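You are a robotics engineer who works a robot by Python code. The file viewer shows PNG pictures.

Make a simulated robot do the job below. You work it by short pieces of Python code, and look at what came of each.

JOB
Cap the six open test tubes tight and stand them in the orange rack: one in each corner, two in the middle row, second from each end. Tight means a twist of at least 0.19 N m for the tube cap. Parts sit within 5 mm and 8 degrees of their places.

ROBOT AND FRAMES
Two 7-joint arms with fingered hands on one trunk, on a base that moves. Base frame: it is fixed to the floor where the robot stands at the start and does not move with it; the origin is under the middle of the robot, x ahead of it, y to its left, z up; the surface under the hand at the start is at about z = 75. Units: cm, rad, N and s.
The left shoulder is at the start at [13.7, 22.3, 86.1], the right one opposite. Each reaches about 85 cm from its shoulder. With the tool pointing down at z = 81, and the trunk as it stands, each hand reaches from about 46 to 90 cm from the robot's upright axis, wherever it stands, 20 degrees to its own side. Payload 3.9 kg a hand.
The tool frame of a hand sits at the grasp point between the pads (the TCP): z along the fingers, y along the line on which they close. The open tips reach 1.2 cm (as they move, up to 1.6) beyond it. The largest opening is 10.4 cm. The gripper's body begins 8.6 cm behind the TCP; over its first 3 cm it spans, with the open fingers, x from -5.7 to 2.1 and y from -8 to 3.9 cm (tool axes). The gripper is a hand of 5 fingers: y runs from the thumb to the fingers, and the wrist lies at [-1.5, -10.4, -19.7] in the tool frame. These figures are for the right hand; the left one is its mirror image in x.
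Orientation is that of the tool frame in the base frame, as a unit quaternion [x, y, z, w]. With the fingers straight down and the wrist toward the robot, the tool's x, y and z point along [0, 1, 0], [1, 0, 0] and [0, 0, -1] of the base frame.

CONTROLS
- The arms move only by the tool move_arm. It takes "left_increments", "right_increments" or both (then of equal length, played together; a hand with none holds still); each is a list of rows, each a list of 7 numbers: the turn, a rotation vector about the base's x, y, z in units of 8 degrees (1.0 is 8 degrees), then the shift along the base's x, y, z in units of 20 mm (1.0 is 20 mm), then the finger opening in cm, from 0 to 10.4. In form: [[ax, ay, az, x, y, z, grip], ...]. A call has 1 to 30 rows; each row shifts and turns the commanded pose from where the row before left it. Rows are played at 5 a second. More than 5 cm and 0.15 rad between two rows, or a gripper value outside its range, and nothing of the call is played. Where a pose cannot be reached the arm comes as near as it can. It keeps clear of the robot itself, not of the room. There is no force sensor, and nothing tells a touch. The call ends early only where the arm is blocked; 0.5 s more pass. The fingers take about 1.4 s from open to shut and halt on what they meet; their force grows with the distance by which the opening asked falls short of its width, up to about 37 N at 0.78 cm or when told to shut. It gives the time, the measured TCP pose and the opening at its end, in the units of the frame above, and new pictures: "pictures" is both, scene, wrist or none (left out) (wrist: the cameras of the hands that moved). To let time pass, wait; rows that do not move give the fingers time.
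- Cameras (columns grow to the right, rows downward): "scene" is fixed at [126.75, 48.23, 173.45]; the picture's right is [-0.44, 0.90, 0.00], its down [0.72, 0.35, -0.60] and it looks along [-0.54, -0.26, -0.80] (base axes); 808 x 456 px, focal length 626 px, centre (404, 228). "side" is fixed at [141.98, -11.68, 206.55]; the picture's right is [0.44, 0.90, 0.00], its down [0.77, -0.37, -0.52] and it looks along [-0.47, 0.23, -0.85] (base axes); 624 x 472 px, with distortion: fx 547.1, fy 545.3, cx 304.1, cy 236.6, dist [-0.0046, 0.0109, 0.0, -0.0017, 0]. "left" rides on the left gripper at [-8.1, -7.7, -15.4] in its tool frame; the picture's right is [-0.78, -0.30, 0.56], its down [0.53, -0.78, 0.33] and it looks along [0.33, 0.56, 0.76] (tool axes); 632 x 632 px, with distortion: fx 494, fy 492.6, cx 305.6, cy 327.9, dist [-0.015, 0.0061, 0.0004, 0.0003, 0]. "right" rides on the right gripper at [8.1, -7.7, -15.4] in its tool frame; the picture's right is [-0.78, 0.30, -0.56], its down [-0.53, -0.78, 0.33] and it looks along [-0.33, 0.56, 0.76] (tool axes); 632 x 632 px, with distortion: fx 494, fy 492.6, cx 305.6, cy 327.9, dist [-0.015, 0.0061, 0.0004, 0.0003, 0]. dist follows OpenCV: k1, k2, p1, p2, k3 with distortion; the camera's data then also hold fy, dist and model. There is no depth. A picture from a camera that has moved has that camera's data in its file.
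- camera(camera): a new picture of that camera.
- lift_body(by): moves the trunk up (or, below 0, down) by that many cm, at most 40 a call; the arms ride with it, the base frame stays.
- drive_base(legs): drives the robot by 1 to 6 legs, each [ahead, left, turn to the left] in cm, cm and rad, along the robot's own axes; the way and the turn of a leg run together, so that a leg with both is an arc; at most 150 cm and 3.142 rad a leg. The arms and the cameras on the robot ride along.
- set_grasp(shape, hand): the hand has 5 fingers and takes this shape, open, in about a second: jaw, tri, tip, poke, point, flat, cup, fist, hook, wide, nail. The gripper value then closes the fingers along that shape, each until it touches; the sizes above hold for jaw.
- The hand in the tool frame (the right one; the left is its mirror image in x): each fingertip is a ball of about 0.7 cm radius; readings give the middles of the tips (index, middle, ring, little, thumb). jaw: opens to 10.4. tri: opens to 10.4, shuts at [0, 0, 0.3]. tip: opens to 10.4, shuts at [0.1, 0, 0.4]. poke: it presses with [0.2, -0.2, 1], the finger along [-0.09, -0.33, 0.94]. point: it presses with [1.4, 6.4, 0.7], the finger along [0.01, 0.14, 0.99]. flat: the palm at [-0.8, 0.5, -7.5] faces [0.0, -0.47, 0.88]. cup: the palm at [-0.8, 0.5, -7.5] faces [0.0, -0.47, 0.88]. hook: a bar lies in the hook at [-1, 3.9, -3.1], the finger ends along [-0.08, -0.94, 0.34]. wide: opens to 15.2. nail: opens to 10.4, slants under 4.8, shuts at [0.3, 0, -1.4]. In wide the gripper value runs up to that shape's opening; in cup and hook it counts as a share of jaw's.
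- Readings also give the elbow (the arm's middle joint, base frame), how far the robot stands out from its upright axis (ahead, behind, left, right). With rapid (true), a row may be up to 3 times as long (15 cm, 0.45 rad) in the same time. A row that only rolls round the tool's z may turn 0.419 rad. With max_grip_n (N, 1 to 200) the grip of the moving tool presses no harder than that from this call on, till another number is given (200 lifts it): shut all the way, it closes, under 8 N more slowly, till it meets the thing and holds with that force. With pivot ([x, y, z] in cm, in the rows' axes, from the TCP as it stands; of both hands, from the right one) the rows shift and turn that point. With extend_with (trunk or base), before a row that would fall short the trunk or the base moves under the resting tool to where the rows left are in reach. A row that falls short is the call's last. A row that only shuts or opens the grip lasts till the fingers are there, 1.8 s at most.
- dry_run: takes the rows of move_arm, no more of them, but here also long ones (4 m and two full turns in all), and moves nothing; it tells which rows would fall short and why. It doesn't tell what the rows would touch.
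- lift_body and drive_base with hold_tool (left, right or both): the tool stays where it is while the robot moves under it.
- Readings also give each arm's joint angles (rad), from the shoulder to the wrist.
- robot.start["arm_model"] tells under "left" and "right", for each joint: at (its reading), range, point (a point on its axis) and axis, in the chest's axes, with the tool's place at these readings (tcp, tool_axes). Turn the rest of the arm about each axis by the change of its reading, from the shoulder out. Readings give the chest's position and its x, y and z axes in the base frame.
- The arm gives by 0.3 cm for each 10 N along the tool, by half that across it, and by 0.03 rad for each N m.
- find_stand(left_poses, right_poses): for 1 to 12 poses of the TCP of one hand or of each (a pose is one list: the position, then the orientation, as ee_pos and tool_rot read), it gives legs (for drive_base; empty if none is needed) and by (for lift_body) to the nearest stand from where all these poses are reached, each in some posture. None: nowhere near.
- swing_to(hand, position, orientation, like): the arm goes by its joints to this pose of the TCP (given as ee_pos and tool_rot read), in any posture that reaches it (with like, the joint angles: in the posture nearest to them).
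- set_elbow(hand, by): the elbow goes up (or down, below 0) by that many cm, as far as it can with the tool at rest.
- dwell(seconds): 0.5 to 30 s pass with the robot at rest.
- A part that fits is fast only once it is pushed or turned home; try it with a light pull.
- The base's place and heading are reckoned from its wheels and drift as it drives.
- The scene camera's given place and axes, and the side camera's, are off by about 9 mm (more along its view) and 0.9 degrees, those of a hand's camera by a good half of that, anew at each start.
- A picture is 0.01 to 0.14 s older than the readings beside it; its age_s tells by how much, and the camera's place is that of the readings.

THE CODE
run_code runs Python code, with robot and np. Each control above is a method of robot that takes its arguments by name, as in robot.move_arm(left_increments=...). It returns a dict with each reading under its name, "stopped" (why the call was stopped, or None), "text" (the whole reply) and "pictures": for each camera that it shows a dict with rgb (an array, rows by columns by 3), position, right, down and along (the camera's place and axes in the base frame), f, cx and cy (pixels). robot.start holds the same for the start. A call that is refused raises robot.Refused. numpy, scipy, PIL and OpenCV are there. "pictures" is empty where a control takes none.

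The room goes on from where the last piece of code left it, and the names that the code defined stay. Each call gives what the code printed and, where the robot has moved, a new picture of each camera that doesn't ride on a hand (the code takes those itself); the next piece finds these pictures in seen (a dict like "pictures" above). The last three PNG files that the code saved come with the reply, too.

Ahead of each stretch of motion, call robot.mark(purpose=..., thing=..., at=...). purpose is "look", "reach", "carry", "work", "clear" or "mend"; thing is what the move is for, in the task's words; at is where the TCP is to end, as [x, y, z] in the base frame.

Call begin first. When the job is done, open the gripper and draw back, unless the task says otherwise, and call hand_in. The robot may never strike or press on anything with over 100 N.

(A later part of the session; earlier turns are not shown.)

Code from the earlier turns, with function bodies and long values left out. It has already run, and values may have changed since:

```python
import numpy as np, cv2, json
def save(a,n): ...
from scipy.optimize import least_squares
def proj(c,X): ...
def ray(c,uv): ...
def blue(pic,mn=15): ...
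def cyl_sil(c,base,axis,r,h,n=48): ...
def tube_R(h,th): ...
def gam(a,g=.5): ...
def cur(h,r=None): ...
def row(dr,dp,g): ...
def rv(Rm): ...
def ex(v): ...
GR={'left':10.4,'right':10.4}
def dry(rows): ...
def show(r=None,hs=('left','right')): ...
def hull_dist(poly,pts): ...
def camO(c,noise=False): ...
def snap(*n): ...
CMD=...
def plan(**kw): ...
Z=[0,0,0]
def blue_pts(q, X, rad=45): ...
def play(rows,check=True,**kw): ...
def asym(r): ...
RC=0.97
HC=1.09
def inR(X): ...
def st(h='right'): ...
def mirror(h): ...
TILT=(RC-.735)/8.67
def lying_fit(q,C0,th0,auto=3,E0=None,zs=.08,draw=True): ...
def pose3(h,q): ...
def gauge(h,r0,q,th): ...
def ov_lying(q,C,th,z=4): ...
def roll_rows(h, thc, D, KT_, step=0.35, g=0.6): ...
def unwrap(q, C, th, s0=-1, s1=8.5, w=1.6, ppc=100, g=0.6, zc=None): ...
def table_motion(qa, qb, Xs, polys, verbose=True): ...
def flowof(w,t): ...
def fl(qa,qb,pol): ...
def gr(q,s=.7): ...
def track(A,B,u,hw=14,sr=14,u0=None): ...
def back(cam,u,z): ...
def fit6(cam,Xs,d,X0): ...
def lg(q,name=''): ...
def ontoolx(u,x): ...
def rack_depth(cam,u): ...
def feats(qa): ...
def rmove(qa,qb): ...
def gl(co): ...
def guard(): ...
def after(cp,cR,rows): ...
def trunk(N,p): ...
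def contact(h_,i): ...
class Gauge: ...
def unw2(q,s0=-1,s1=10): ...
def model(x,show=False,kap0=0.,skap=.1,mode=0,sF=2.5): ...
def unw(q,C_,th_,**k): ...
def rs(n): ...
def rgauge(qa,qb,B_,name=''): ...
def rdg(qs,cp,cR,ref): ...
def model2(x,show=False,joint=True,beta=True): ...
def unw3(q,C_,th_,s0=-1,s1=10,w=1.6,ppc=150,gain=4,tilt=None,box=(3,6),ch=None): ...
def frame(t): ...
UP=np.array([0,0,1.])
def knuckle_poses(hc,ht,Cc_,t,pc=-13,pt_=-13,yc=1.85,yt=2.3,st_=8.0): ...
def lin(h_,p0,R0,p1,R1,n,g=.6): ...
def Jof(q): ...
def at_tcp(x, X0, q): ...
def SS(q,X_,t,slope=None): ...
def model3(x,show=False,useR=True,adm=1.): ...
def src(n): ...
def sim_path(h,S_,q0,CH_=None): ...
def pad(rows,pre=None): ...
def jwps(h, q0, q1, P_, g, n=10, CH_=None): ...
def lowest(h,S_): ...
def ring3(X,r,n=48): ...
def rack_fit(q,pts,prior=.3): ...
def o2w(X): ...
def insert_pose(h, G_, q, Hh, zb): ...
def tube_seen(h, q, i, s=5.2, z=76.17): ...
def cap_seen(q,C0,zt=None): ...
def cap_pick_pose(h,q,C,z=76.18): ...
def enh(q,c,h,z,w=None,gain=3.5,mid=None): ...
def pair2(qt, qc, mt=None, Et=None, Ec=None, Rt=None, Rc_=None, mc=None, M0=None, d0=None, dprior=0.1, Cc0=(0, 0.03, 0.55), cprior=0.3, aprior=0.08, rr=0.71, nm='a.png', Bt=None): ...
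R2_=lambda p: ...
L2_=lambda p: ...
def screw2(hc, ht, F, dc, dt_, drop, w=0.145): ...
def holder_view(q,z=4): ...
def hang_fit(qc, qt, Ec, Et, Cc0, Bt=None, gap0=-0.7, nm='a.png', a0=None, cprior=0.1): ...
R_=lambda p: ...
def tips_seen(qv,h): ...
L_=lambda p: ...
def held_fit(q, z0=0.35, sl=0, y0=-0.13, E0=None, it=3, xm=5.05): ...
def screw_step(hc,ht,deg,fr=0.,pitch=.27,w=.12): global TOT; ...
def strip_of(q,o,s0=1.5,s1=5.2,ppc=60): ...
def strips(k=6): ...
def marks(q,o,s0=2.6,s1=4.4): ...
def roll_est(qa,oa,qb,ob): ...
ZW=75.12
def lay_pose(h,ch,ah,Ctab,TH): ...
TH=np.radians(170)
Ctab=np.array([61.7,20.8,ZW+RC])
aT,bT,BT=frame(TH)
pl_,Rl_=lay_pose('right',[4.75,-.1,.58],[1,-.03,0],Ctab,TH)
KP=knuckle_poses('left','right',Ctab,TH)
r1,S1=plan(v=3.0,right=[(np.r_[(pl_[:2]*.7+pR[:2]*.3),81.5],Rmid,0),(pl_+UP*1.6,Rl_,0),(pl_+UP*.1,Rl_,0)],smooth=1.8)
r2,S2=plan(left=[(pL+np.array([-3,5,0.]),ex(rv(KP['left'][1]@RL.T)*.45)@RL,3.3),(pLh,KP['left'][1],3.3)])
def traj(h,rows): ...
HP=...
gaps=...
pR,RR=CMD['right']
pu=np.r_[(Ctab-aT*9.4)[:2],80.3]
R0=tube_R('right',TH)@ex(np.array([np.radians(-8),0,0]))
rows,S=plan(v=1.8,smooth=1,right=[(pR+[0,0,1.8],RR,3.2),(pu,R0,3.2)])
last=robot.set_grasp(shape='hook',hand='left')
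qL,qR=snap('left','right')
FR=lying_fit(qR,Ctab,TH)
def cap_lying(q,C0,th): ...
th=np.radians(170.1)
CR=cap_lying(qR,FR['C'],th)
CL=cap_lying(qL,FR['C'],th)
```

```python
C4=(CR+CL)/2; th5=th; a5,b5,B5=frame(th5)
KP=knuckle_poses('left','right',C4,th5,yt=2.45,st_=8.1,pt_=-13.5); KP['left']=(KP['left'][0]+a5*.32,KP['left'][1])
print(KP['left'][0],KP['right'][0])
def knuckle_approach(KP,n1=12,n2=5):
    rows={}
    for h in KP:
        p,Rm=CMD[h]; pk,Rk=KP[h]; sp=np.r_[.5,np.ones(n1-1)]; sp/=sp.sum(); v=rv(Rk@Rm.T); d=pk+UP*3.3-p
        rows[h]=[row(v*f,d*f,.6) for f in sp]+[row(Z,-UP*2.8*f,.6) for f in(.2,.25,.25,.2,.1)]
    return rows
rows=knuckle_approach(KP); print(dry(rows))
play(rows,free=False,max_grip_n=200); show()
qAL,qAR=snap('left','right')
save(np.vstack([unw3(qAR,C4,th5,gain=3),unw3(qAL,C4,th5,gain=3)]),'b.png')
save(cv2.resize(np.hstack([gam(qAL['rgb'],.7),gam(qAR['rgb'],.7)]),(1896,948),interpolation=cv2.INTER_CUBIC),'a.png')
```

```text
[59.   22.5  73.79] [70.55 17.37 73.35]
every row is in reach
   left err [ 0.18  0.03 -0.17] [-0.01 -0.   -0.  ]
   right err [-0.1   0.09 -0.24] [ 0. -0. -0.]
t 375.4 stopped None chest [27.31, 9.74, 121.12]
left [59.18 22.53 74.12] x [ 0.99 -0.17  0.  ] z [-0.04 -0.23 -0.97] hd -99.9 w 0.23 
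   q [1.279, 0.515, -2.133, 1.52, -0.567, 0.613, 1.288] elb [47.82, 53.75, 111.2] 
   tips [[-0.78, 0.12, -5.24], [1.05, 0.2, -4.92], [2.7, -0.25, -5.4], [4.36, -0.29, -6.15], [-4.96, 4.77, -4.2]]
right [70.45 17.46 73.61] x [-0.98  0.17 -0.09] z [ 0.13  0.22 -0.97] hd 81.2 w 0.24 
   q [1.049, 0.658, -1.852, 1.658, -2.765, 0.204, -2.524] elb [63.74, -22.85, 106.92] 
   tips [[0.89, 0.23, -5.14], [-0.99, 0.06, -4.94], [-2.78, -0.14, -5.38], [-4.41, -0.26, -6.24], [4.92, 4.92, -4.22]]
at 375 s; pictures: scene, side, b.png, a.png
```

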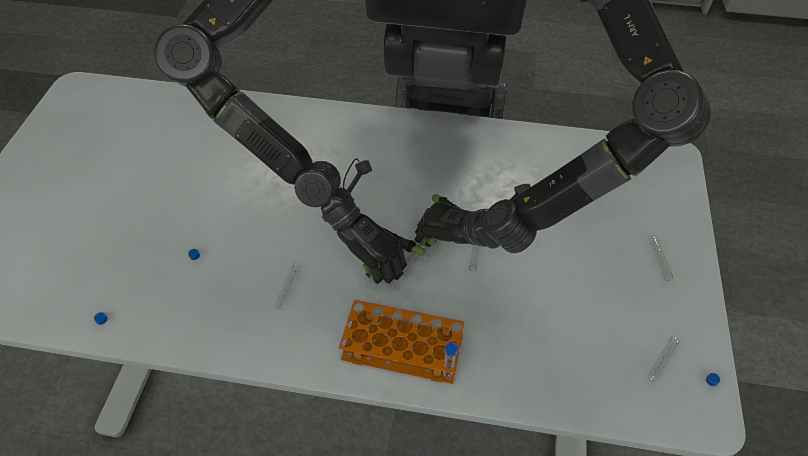

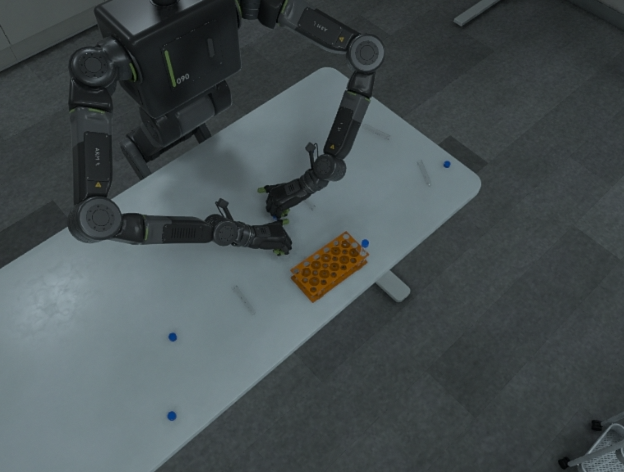

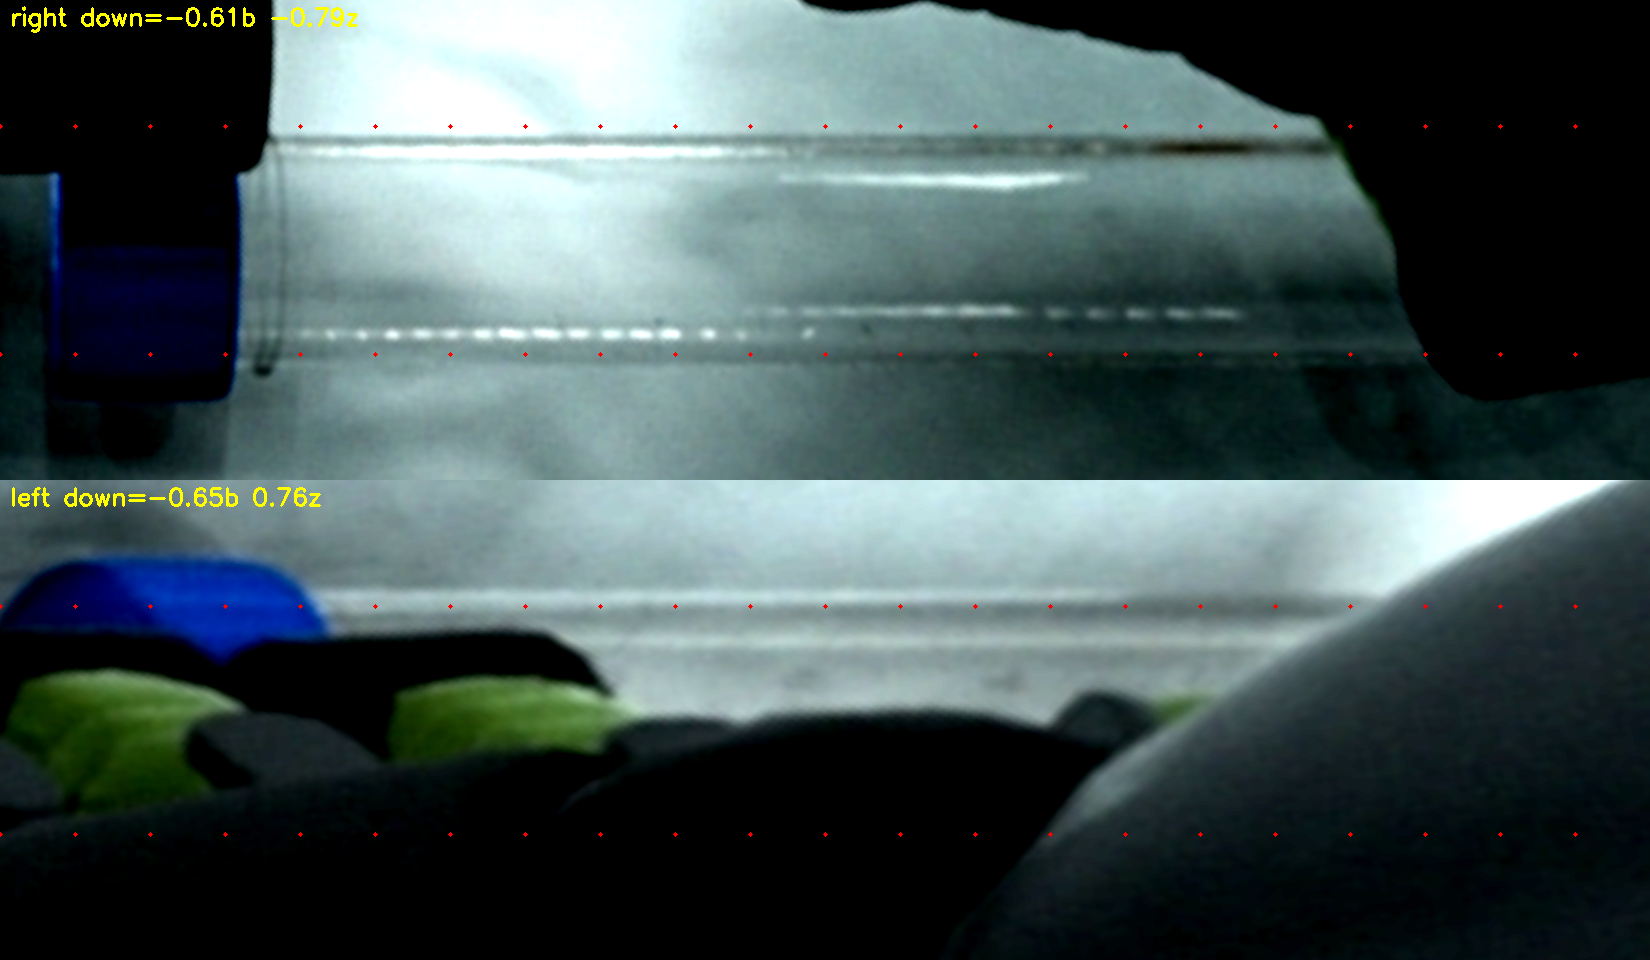

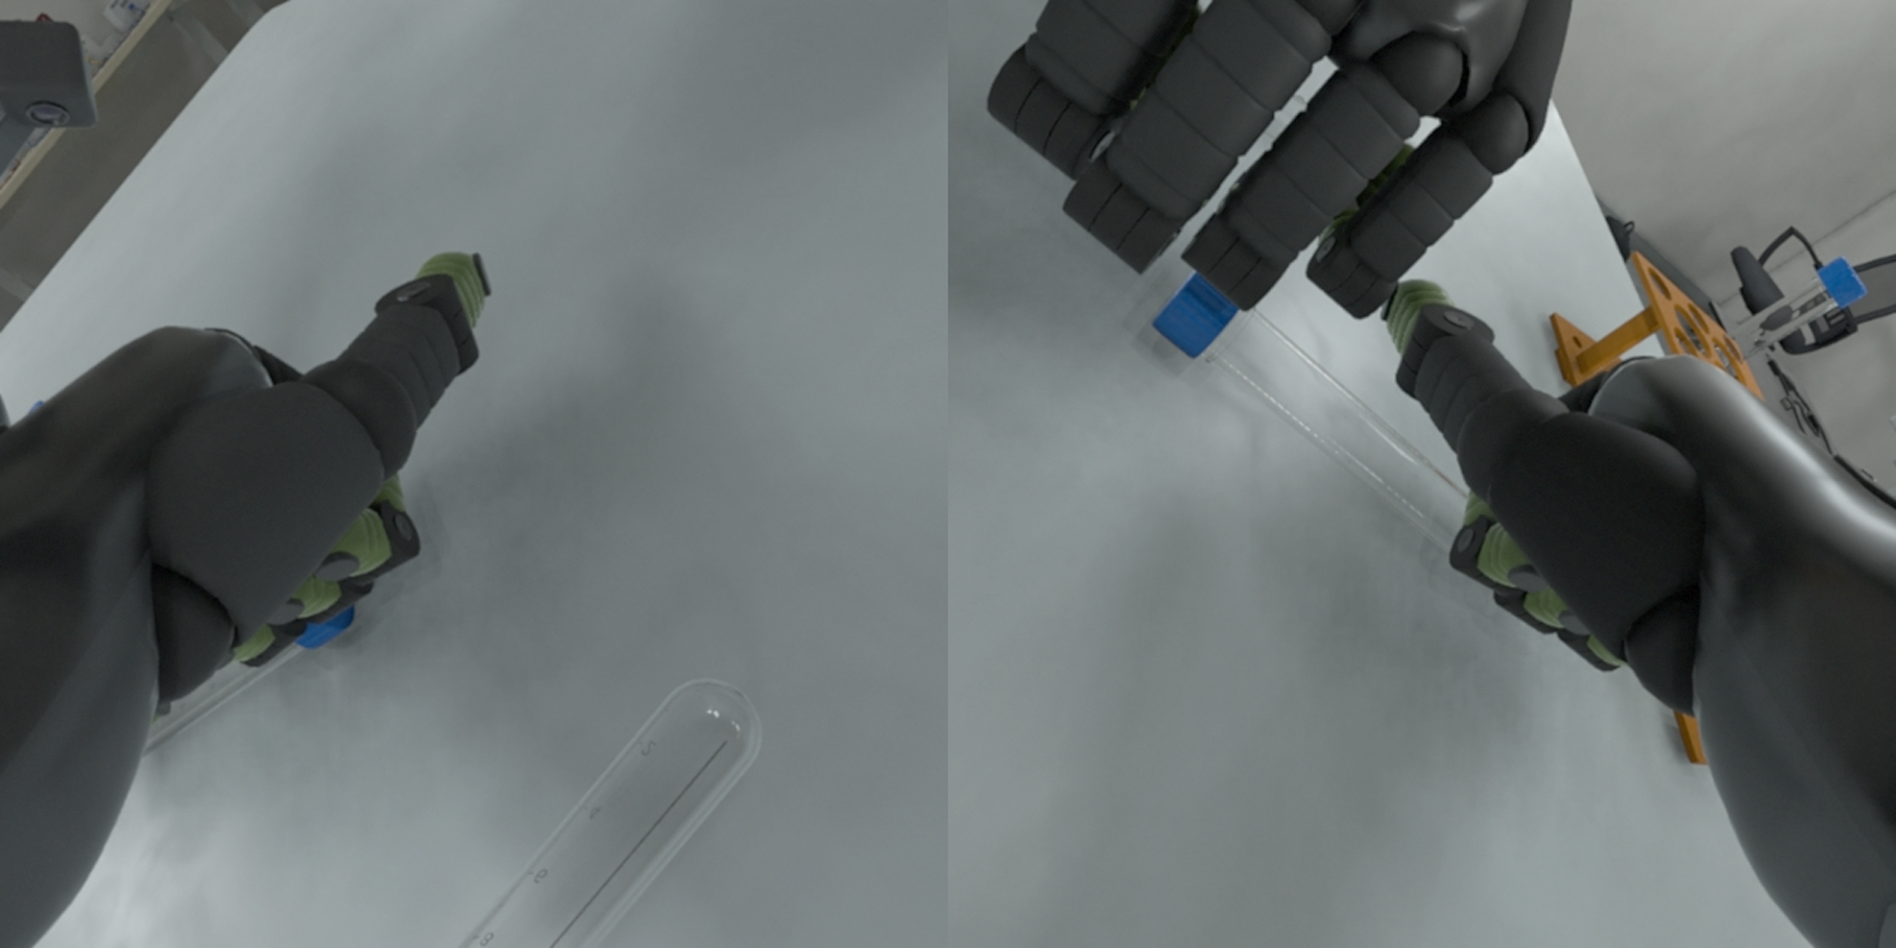

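```python
robot.mark(purpose='work',thing='second cap: tighten it by rolling the tube on the table',at=[float(v) for v in KP['right'][0]+b5*2-UP*2.4])
def press_rows(h,dz,corr=Z):
    p=CMD[h][0]; d=p[2]-(KP[h][0][2]-dz)
    return [row(Z,np.array(corr)-UP*.3,.6)]+[row(Z,-UP*(d-.3)*f,.6) for f in(.14,.2,.22,.2,.15,.09)]
eL=(qAL['tool'][0]-CMD['left'][0])*[1,1,0]; eR=(qAR['tool'][0]-CMD['right'][0])*[1,1,0]; print(eL,eR)
play({'left':press_rows('left',2.45,-eL*.6),'right':press_rows('right',2.35,-eR*.6)},free=False)
qBL,qBR=snap('left','right'); print(last['chest position'])
z7L=pose3('left',qBL); z7R=pose3('right',qBR)
for q in(qBL,qBR): h=q['name']; print(h,q['tool'][0]-CMD[h][0],rv(q['tool'][1]@CMD[h][1].T))
save(unw3(qBR,C4,th5,gain=3),'b.png')
save(cv2.resize(gam(qBL['rgb'],.7),(1264,1264),interpolation=cv2.INTER_CUBIC),'a.png')
```

```text
[ 0.13  0.01 -0.  ] [-0.08  0.01 -0.  ]
   left err [ 0.1  -0.36  2.1 ] [-0.04 -0.05 -0.  ]
   right err [0.09 0.33 2.28] [ 0.06 -0.    0.  ]
[26.39, 9.5, 121.12]
left [ 0.16 -0.36  2.17] [-0.04 -0.05 -0.  ]
right [0.09 0.33 2.27] [ 0.06 -0.    0.  ]
at 377 s; pictures: scene, side, b.png, a.png
```

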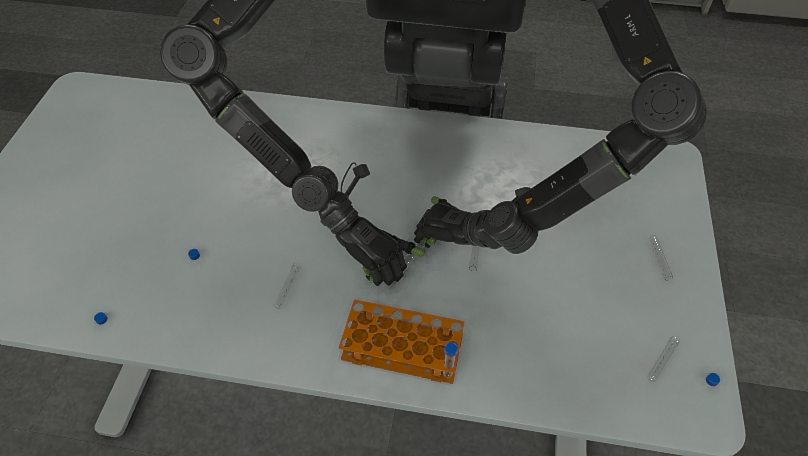

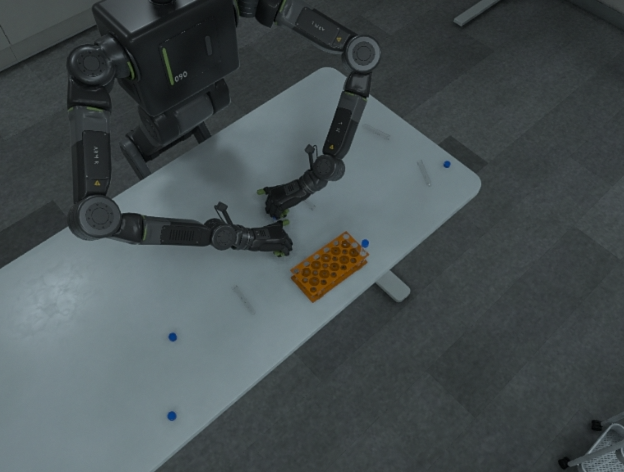

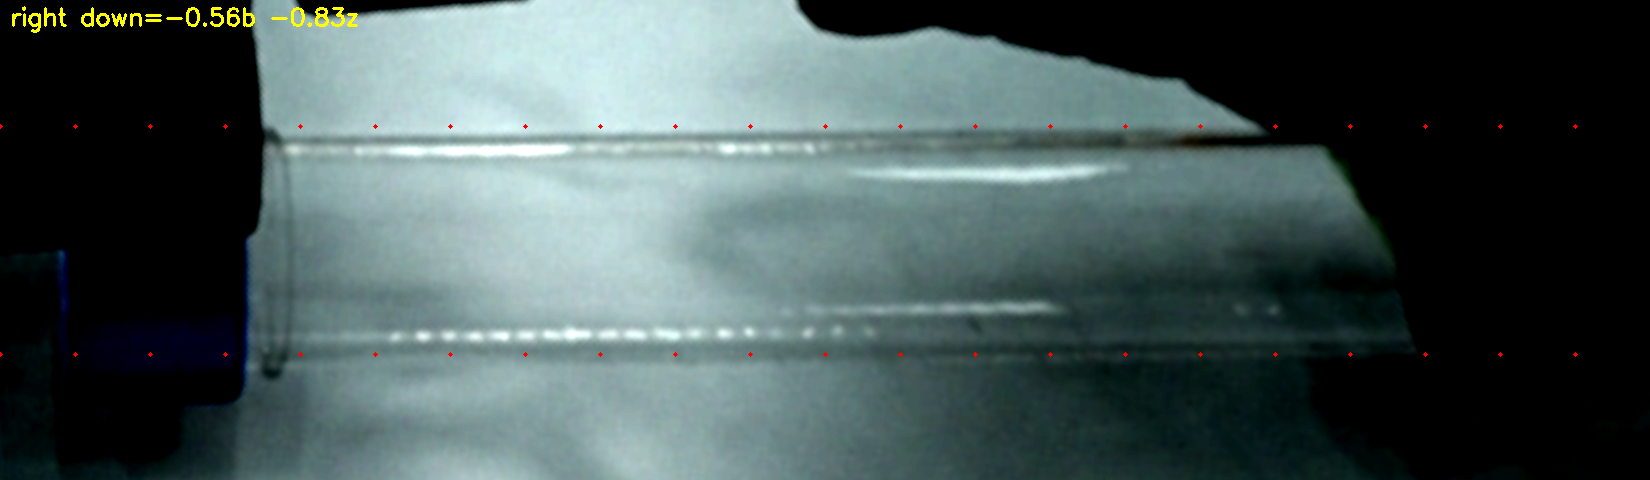

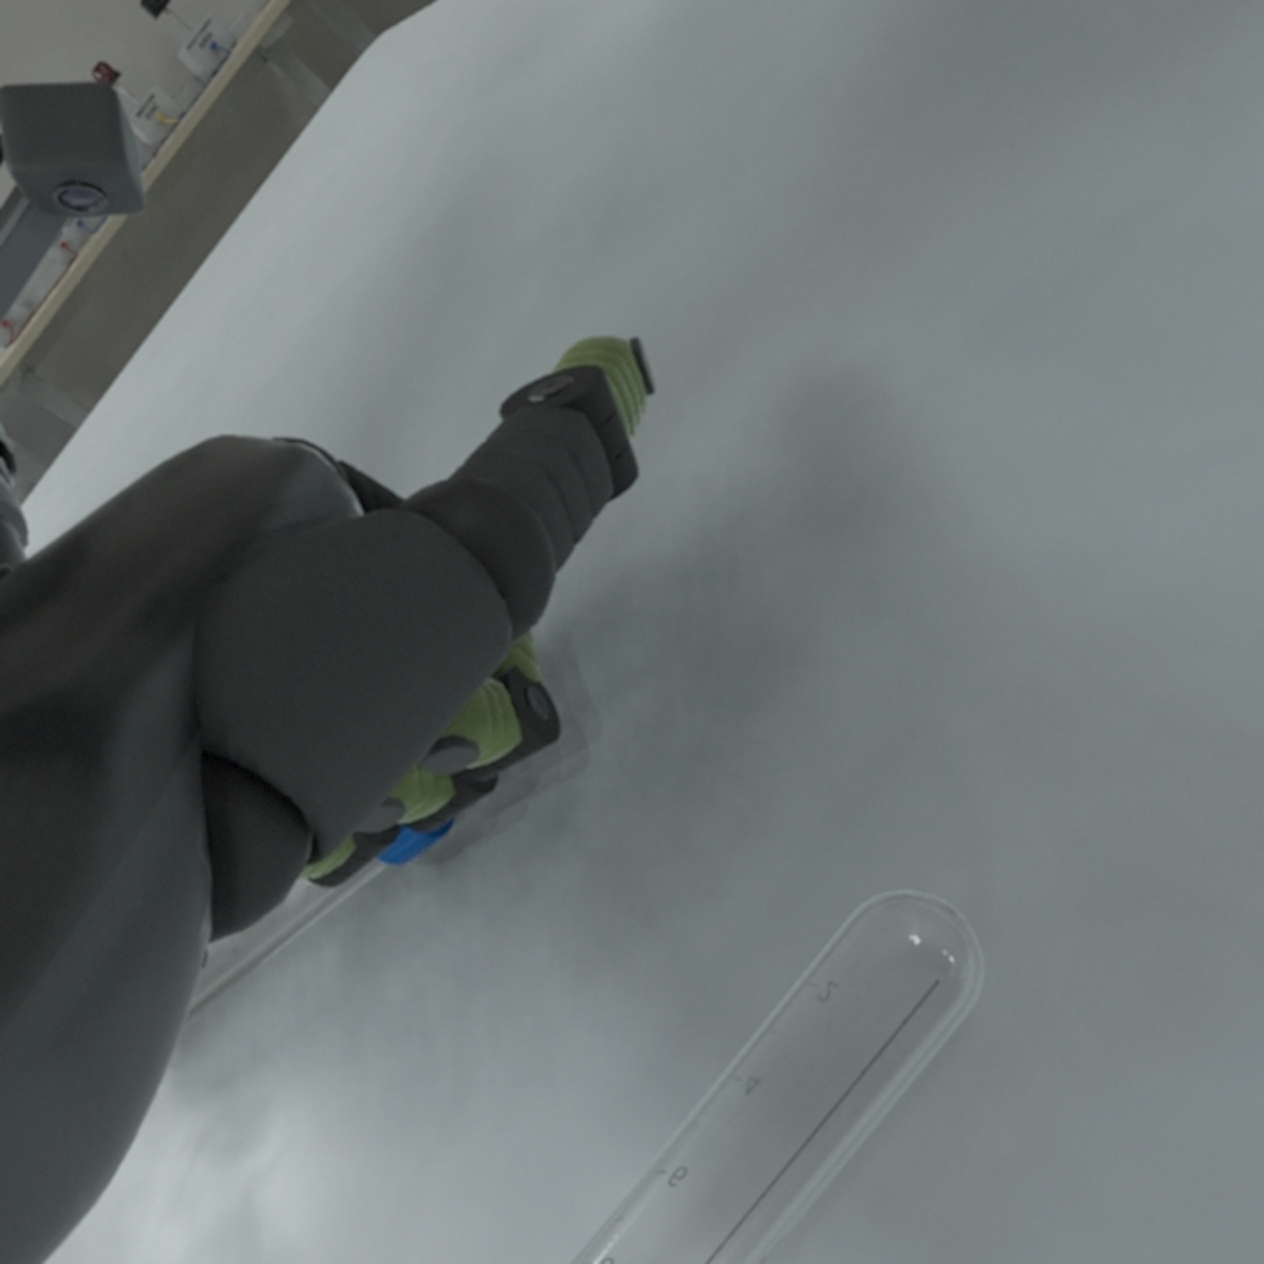

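```python
G4=Gauge(qBL,[(468,492),(413,496),(375,542),(338,588),(192,17)],[(78,8),(104,20),(52,36),(76,55),(38,122),(12,160),(132,25)],np.r_[C4[:2],77.05])
fw=b5*.997+UP*.05
play({'right':[row(Z,fw*.2,.6)]*8},free=False)
qCL,qCR=snap('left','right'); gauge('left',z7L,qCL,th5); gauge('right',z7R,qCR,th5); G4(qCL,'',B5)
save(np.vstack([unw3(q,C4,th5,gain=3) for q in(qBR,qCR)]),'b.png')
save(np.hstack([gam(q['rgb'],.7) for q in(qBL,qCL,qCR)]),'a.png')
```

```text
right err [0.07 0.11 2.23] [ 0.05 -0.    0.  ]
  left give mm (along, across, up) [0.5 3.6 0.1] turn mrad [ 0.2 -3.6  9.2]
  right give mm (along, across, up) [-0.4 -2.1  0.1] turn mrad [ 5.8 -1.1 -0.5]
 left contact mm [0.09 3.46 0.11] rot mrad [ 0.1 -2.3  9. ] cost 322.4 12
at 380 s; pictures: scene, side, b.png, a.png
```

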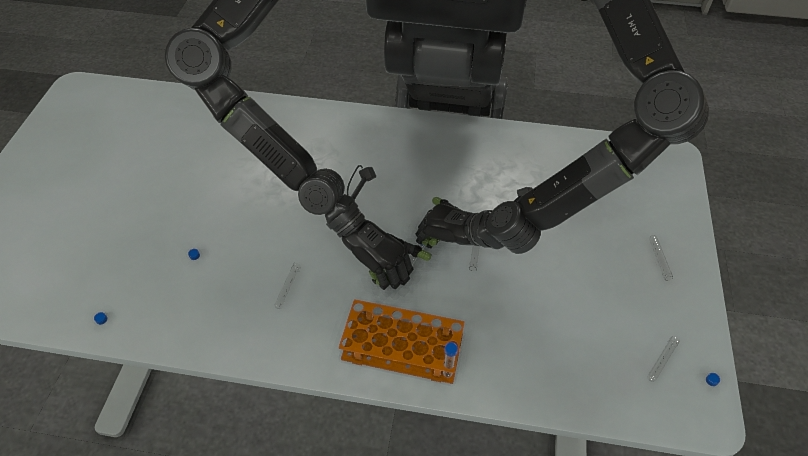

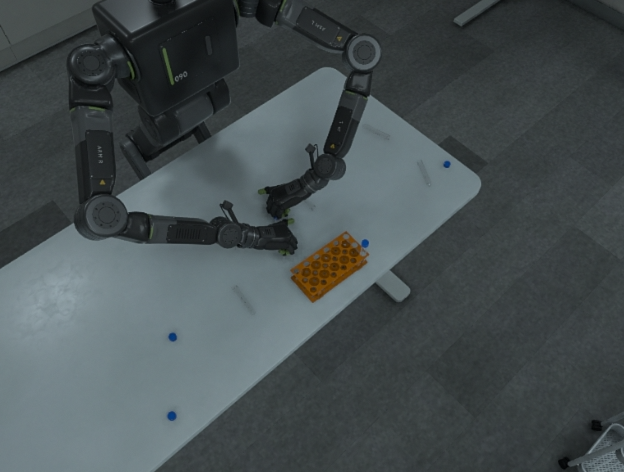

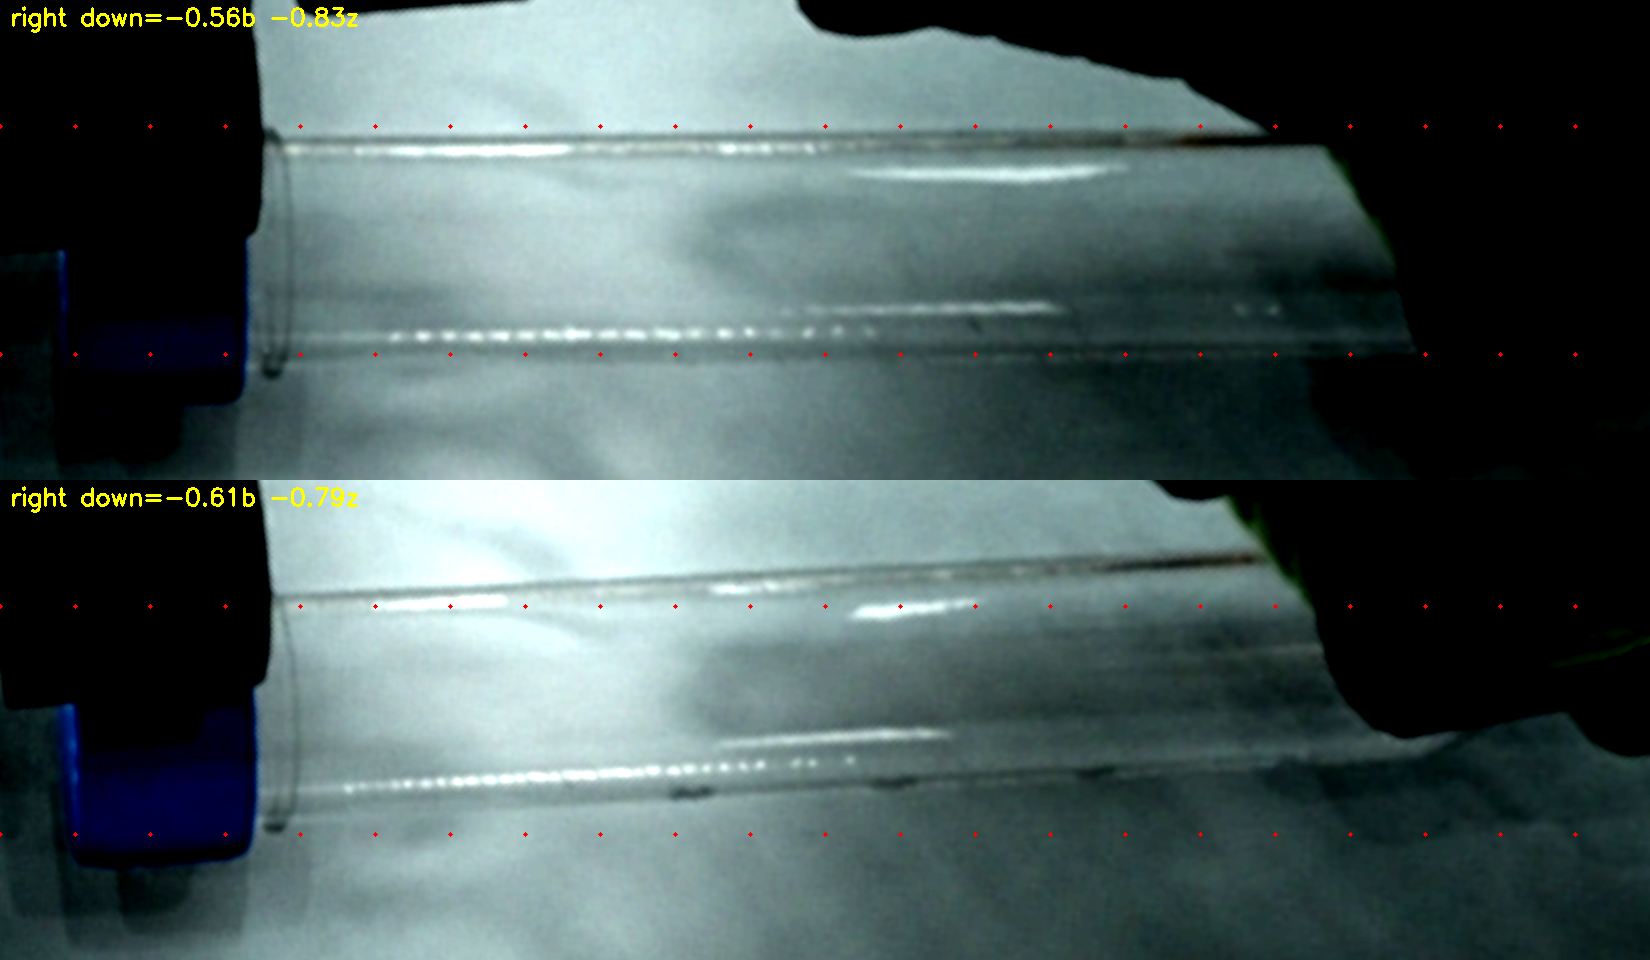

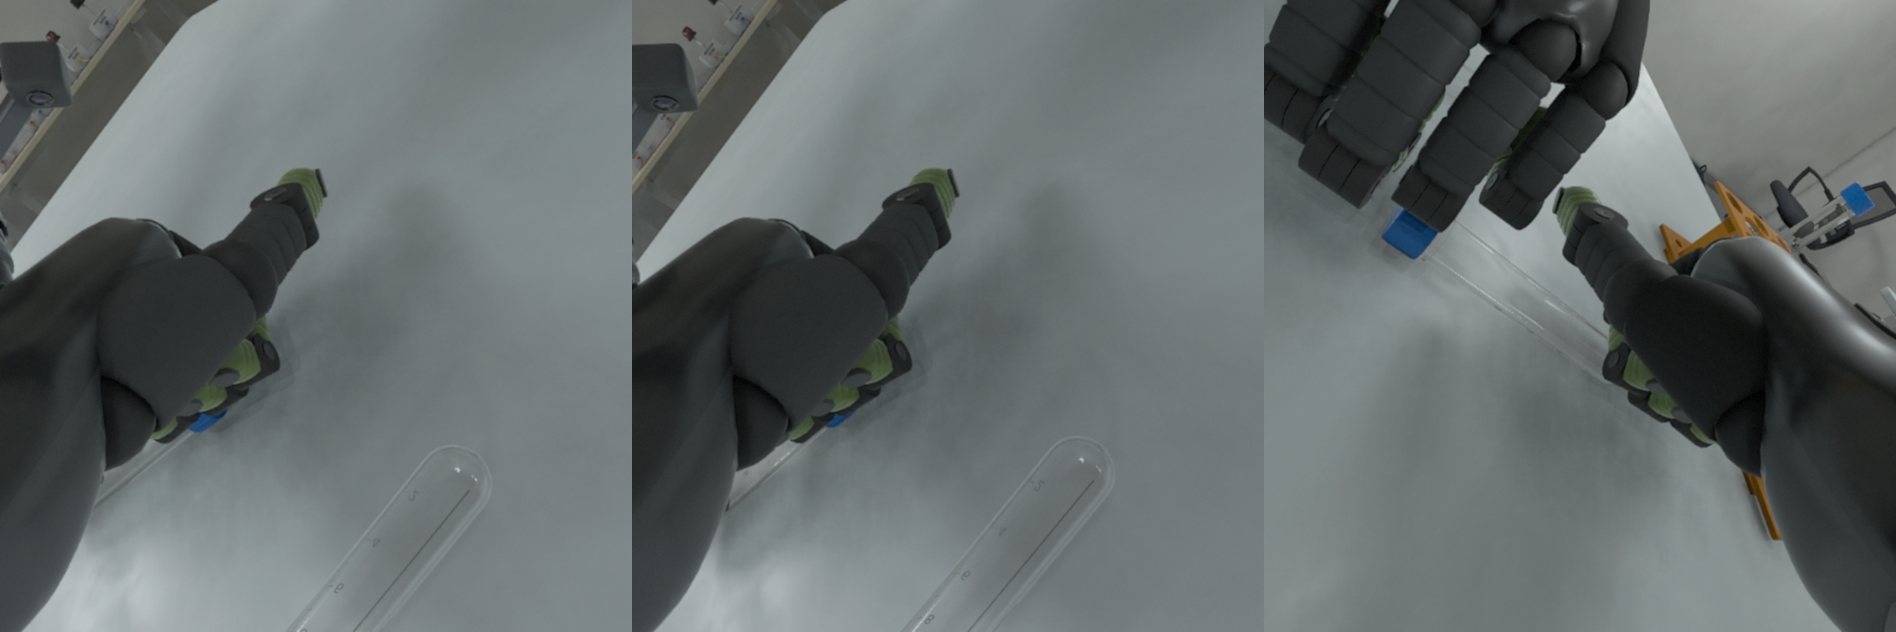

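```python
G4=Gauge(qBL,[(468,492),(413,496),(375,542),(338,588)],[(78,8),(104,20),(52,36),(76,55),(132,25)],np.r_[C4[:2],77.05]); G4(qCL,'',B5)
a6,b6,_=frame(th5+np.radians(4)); fw=b6*.998+UP*.02
play({'right':[row(Z,fw*.2,.6)]*4},free=False)
qDL,qDR=snap('left','right'); gauge('left',z7L,qDL,th5); gauge('right',z7R,qDR,th5); G4(qDL,'',B5)
save(np.vstack([unw3(q,C4,th5,gain=3) for q in(qCR,qDR)]),'b.png')
print(np.round(qDR['tool'][1].T@(np.r_[(C4-a5*8.1+b5*1.0)[:2],75.89]-qDR['tool'][0]),2))
```

```text
left contact mm [0.11 3.51 0.22] rot mrad [-0.1 -3.4  9.3] cost 9.7 9
   right err [0.   0.19 2.28] [0.04 0.   0.01]
  left give mm (along, across, up) [-0.6  4.   0.7] turn mrad [ 2.5 -1.8 12.9]
  right give mm (along, across, up) [ 0.6 -2.4  0.1] turn mrad [13.4 -1.6  2. ]
 left contact mm [-0.42  4.39 -0.01] rot mrad [ 1.9 -1.7 12.5] cost 9.5 9
[ 0.76  0.95 -2.38]
at 381 s; pictures: scene, side, b.png
```

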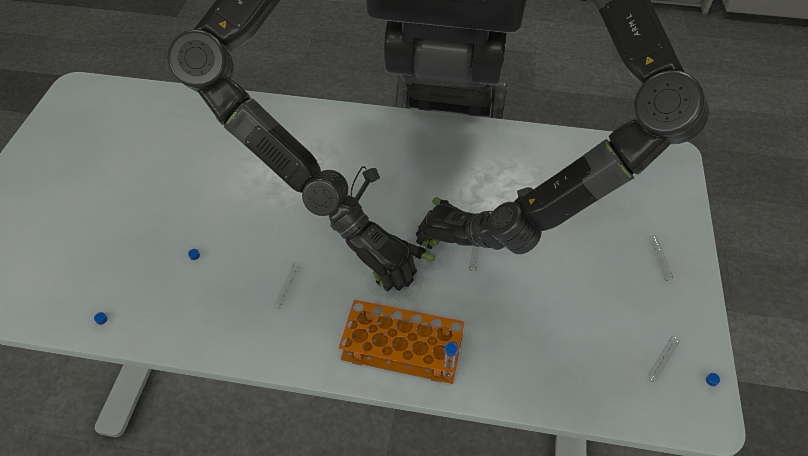

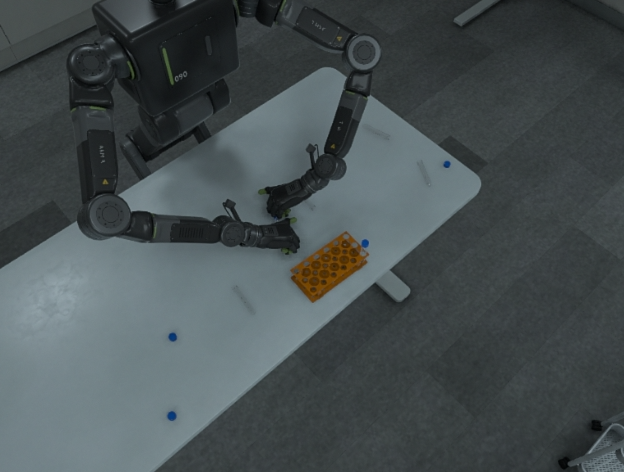

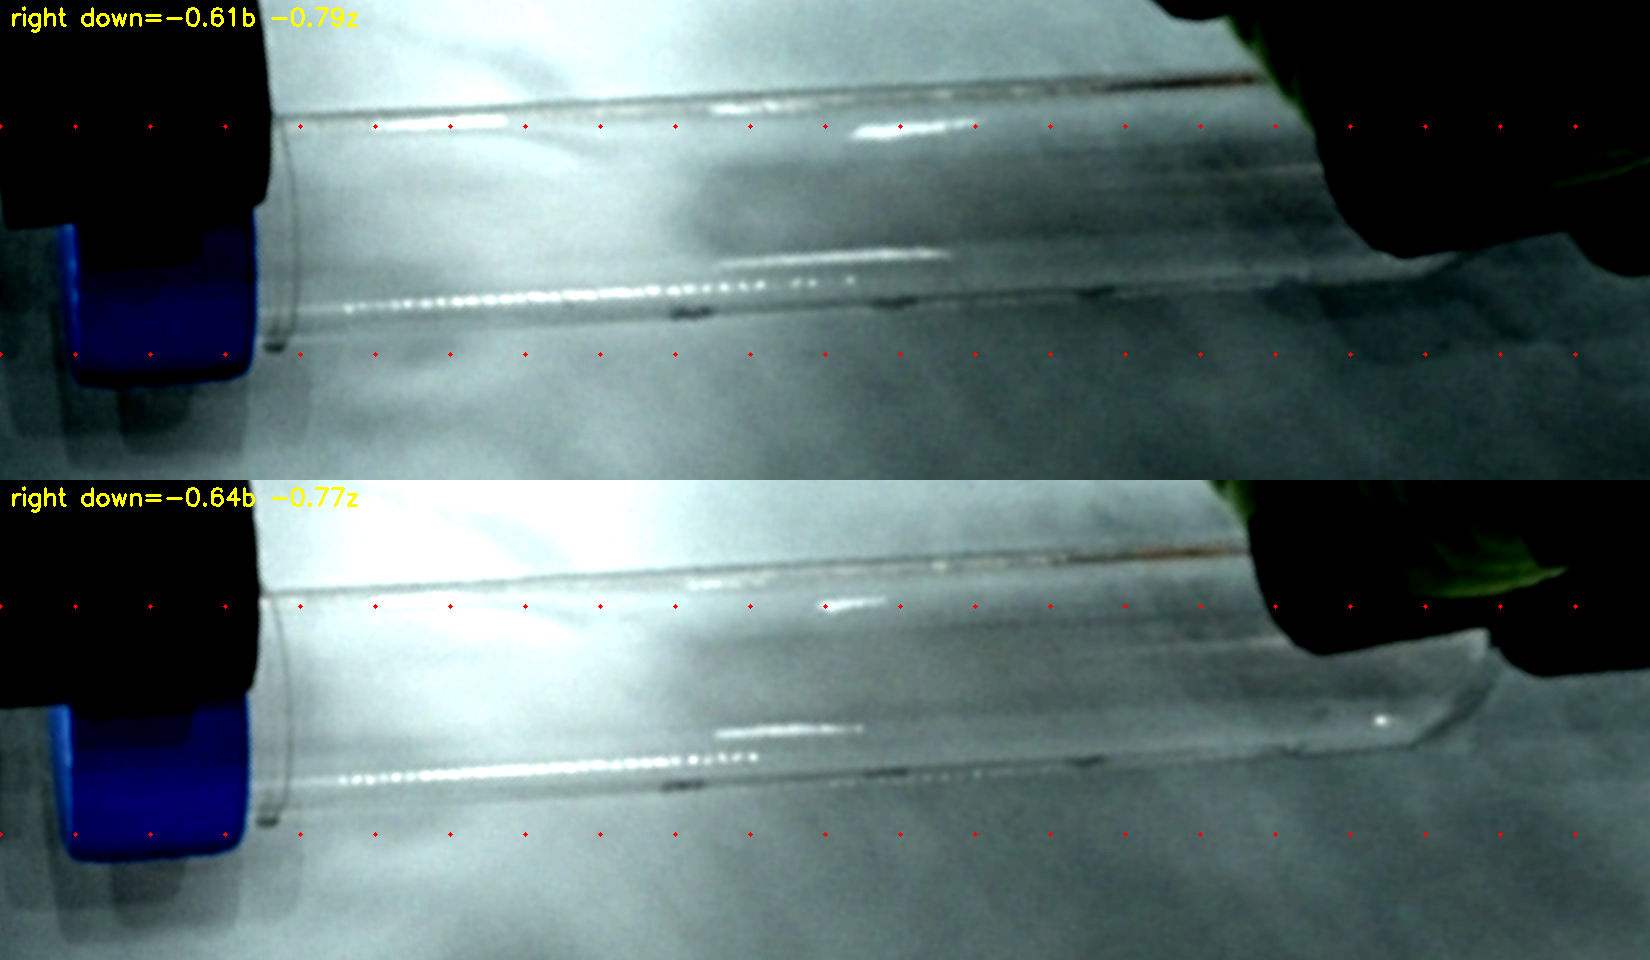

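```python
def wedge_more(h,Xax,b,deg,db,dz,n=4):
    p,Rm=CMD[h]; a=np.cross(UP,b); X=np.array(Xax)+(p-cur(h)[0])*[0,0,1]; rows=[]
    for k in range(n):
        v=-a*np.radians(deg)/n; d=(b*db-UP*dz)/n; p2=X+d+ex(v)@(p-X); rows.append(row(v,p2-p,.6)); p=p2; X=X+d
    return {h:rows}
print(a6,np.cross(UP,b6),CMD['right'][1][:,0])
rows=wedge_more('right',np.r_[(C4-a5*8.1+b5*.8)[:2],75.89],b6,3,.55,.16)
play(rows,free=False)
qEL,qER=snap('left','right'); gauge('left',z7L,qEL,th5); gauge('right',z7R,qER,th5); G4(qEL,'',B5)
save(np.vstack([unw3(q,C4,th5,gain=3) for q in(qDR,qER)]),'b.png')
print(np.round(qER['tool'][1].T@(np.r_[(C4-a5*8.1+b5*1.0)[:2],75.89]-qER['tool'][0]),2),last['right_fingertips'][:2])
```

```text
[-0.99  0.1   0.  ] [-0.99  0.1   0.  ] [-0.98  0.17 -0.09]
   right err [0.4  0.18 3.13] [0.04 0.02 0.01]
STOPPED stopped in row 4 (right hand): the arm was blocked; the commanded pose is now the measured one
  left give mm (along, across, up) [-2.5  6.3  2.6] turn mrad [ 11.8 -22.4  15.2]
  right give mm (along, across, up) [  1.3  -5.5 -20.8] turn mrad [ 53.8 -12.4  -2.7]
 left contact mm [-10.48  -9.81 -22.28] rot mrad [ 20.3 -25.9  14.6] cost 3.7 6
[ 1.25  0.18 -1.96] [[0.77, 0.2, -4.41], [-0.99, 0.06, -4.94]]
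at 382 s; pictures: scene, side, b.png
```

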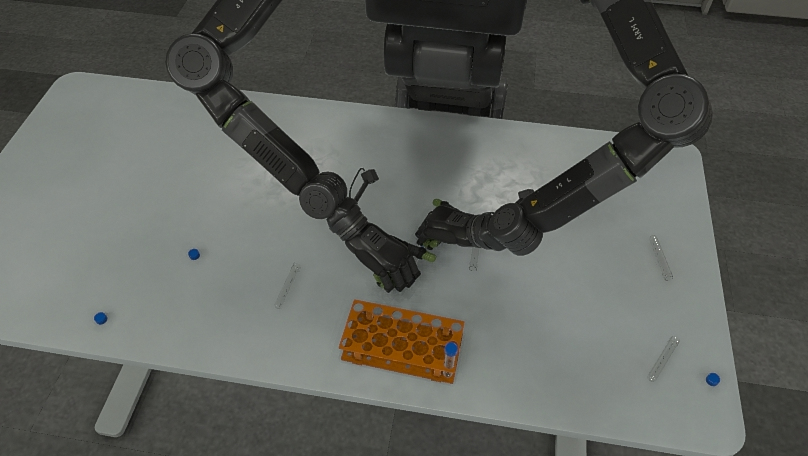

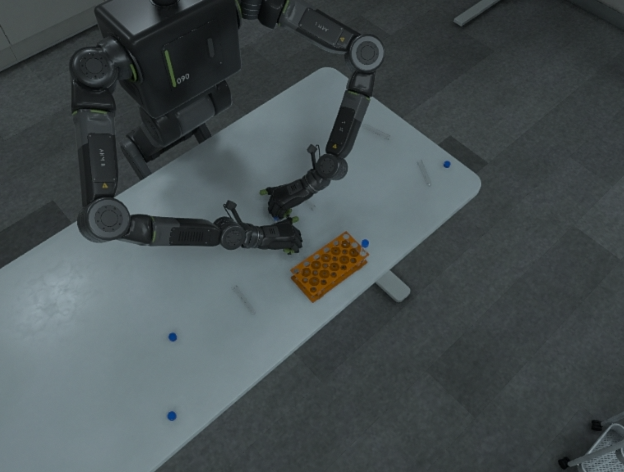

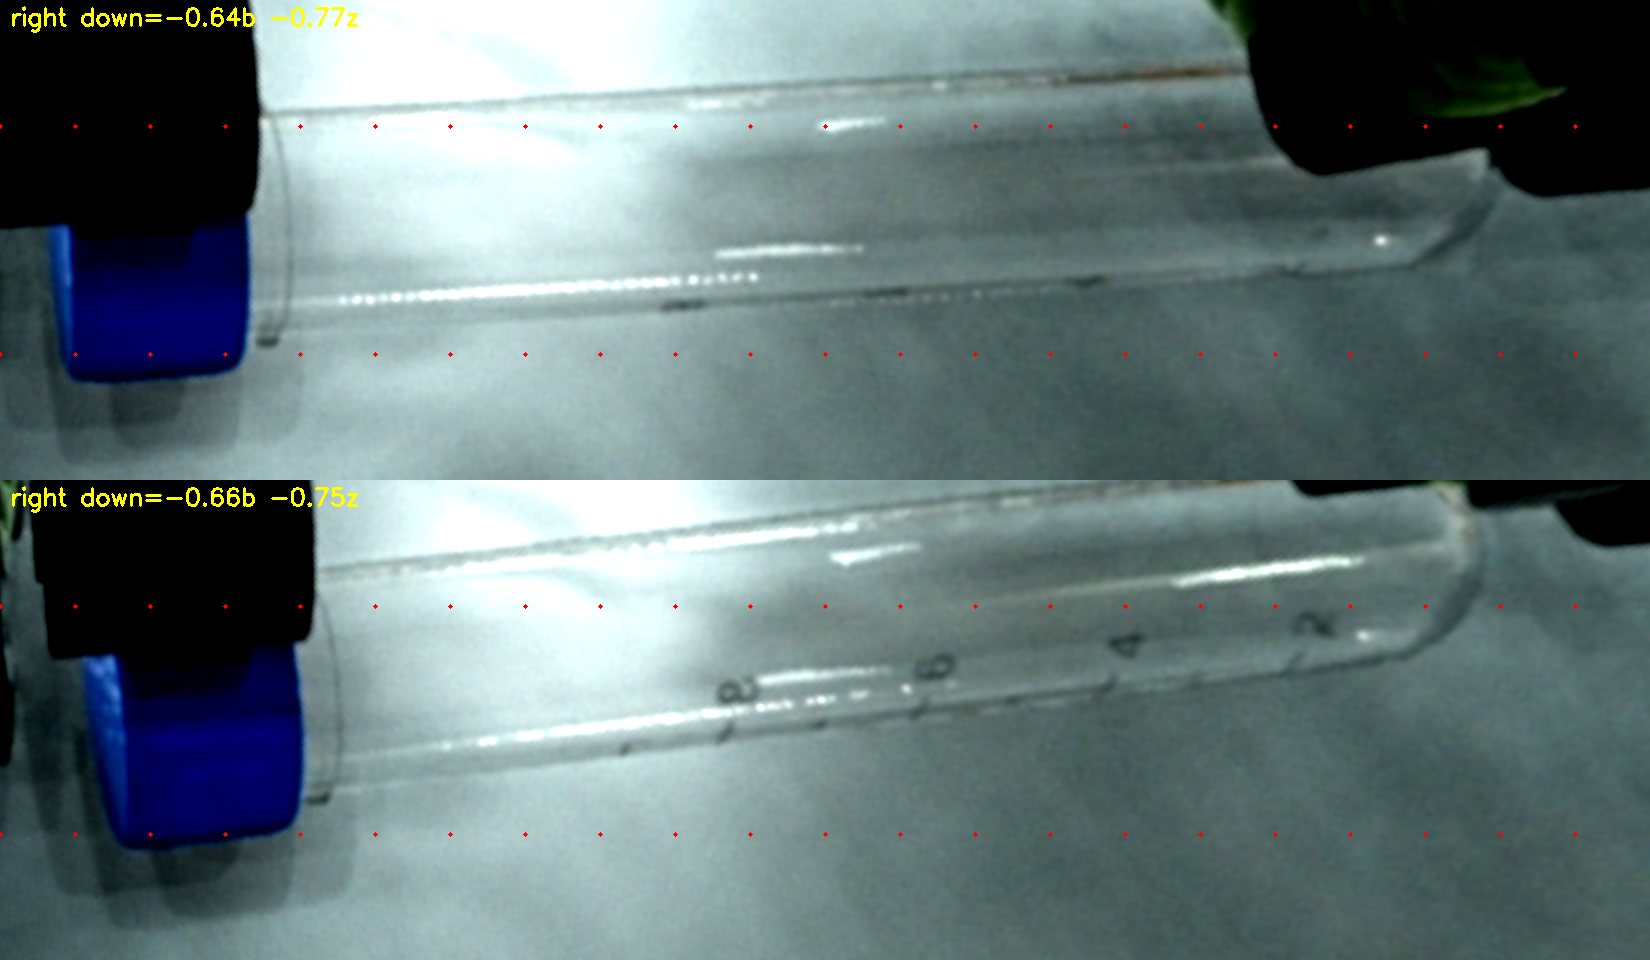

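```python
CMD['left']=qEL['tool']; CMD['right']=qER['tool']
th6=th5+np.radians(8.5); C6=C4-a5*.38+b5*.3; a6,b6,B6=frame(th6)
pR=np.r_[(C6-a6*8.2)[:2],80.6]; pL=np.r_[(C6+a6*4.5)[:2],82.5]
robot.mark(purpose='clear',thing='second tube, capped tight: lift the knuckles off',at=[float(v) for v in pR])
rows,S=plan(v=2.0,smooth=1,right=[(CMD['right'][0]+UP*2.5,CMD['right'][1],.6),(pR,tube_R('right',th6),.6)],left=[(CMD['left'][0]+UP*3,CMD['left'][1],.6),(pL,tube_R('left',th6),.6)])
play(rows)
last=robot.set_grasp(shape='tri',hand='right'); GR['right']=10.4
last=robot.set_grasp(shape='tri',hand='left'); GR['left']=10.4
qL,qR=snap('left','right')
C7=cap_lying(qR,C6,th6); print(C7,C6)
save(unw3(qR,C7,th6),'b.png')
```

```text
right err [ 0.15 -0.09 -0.94] [-0.01 -0.01  0.  ]
   left err [-0.22 -0.1  -0.37] [ 0.01  0.02 -0.  ]
[62.12 20.4  76.09] [62.28 20.95 76.09]
at 386 s; pictures: scene, side, b.png
```

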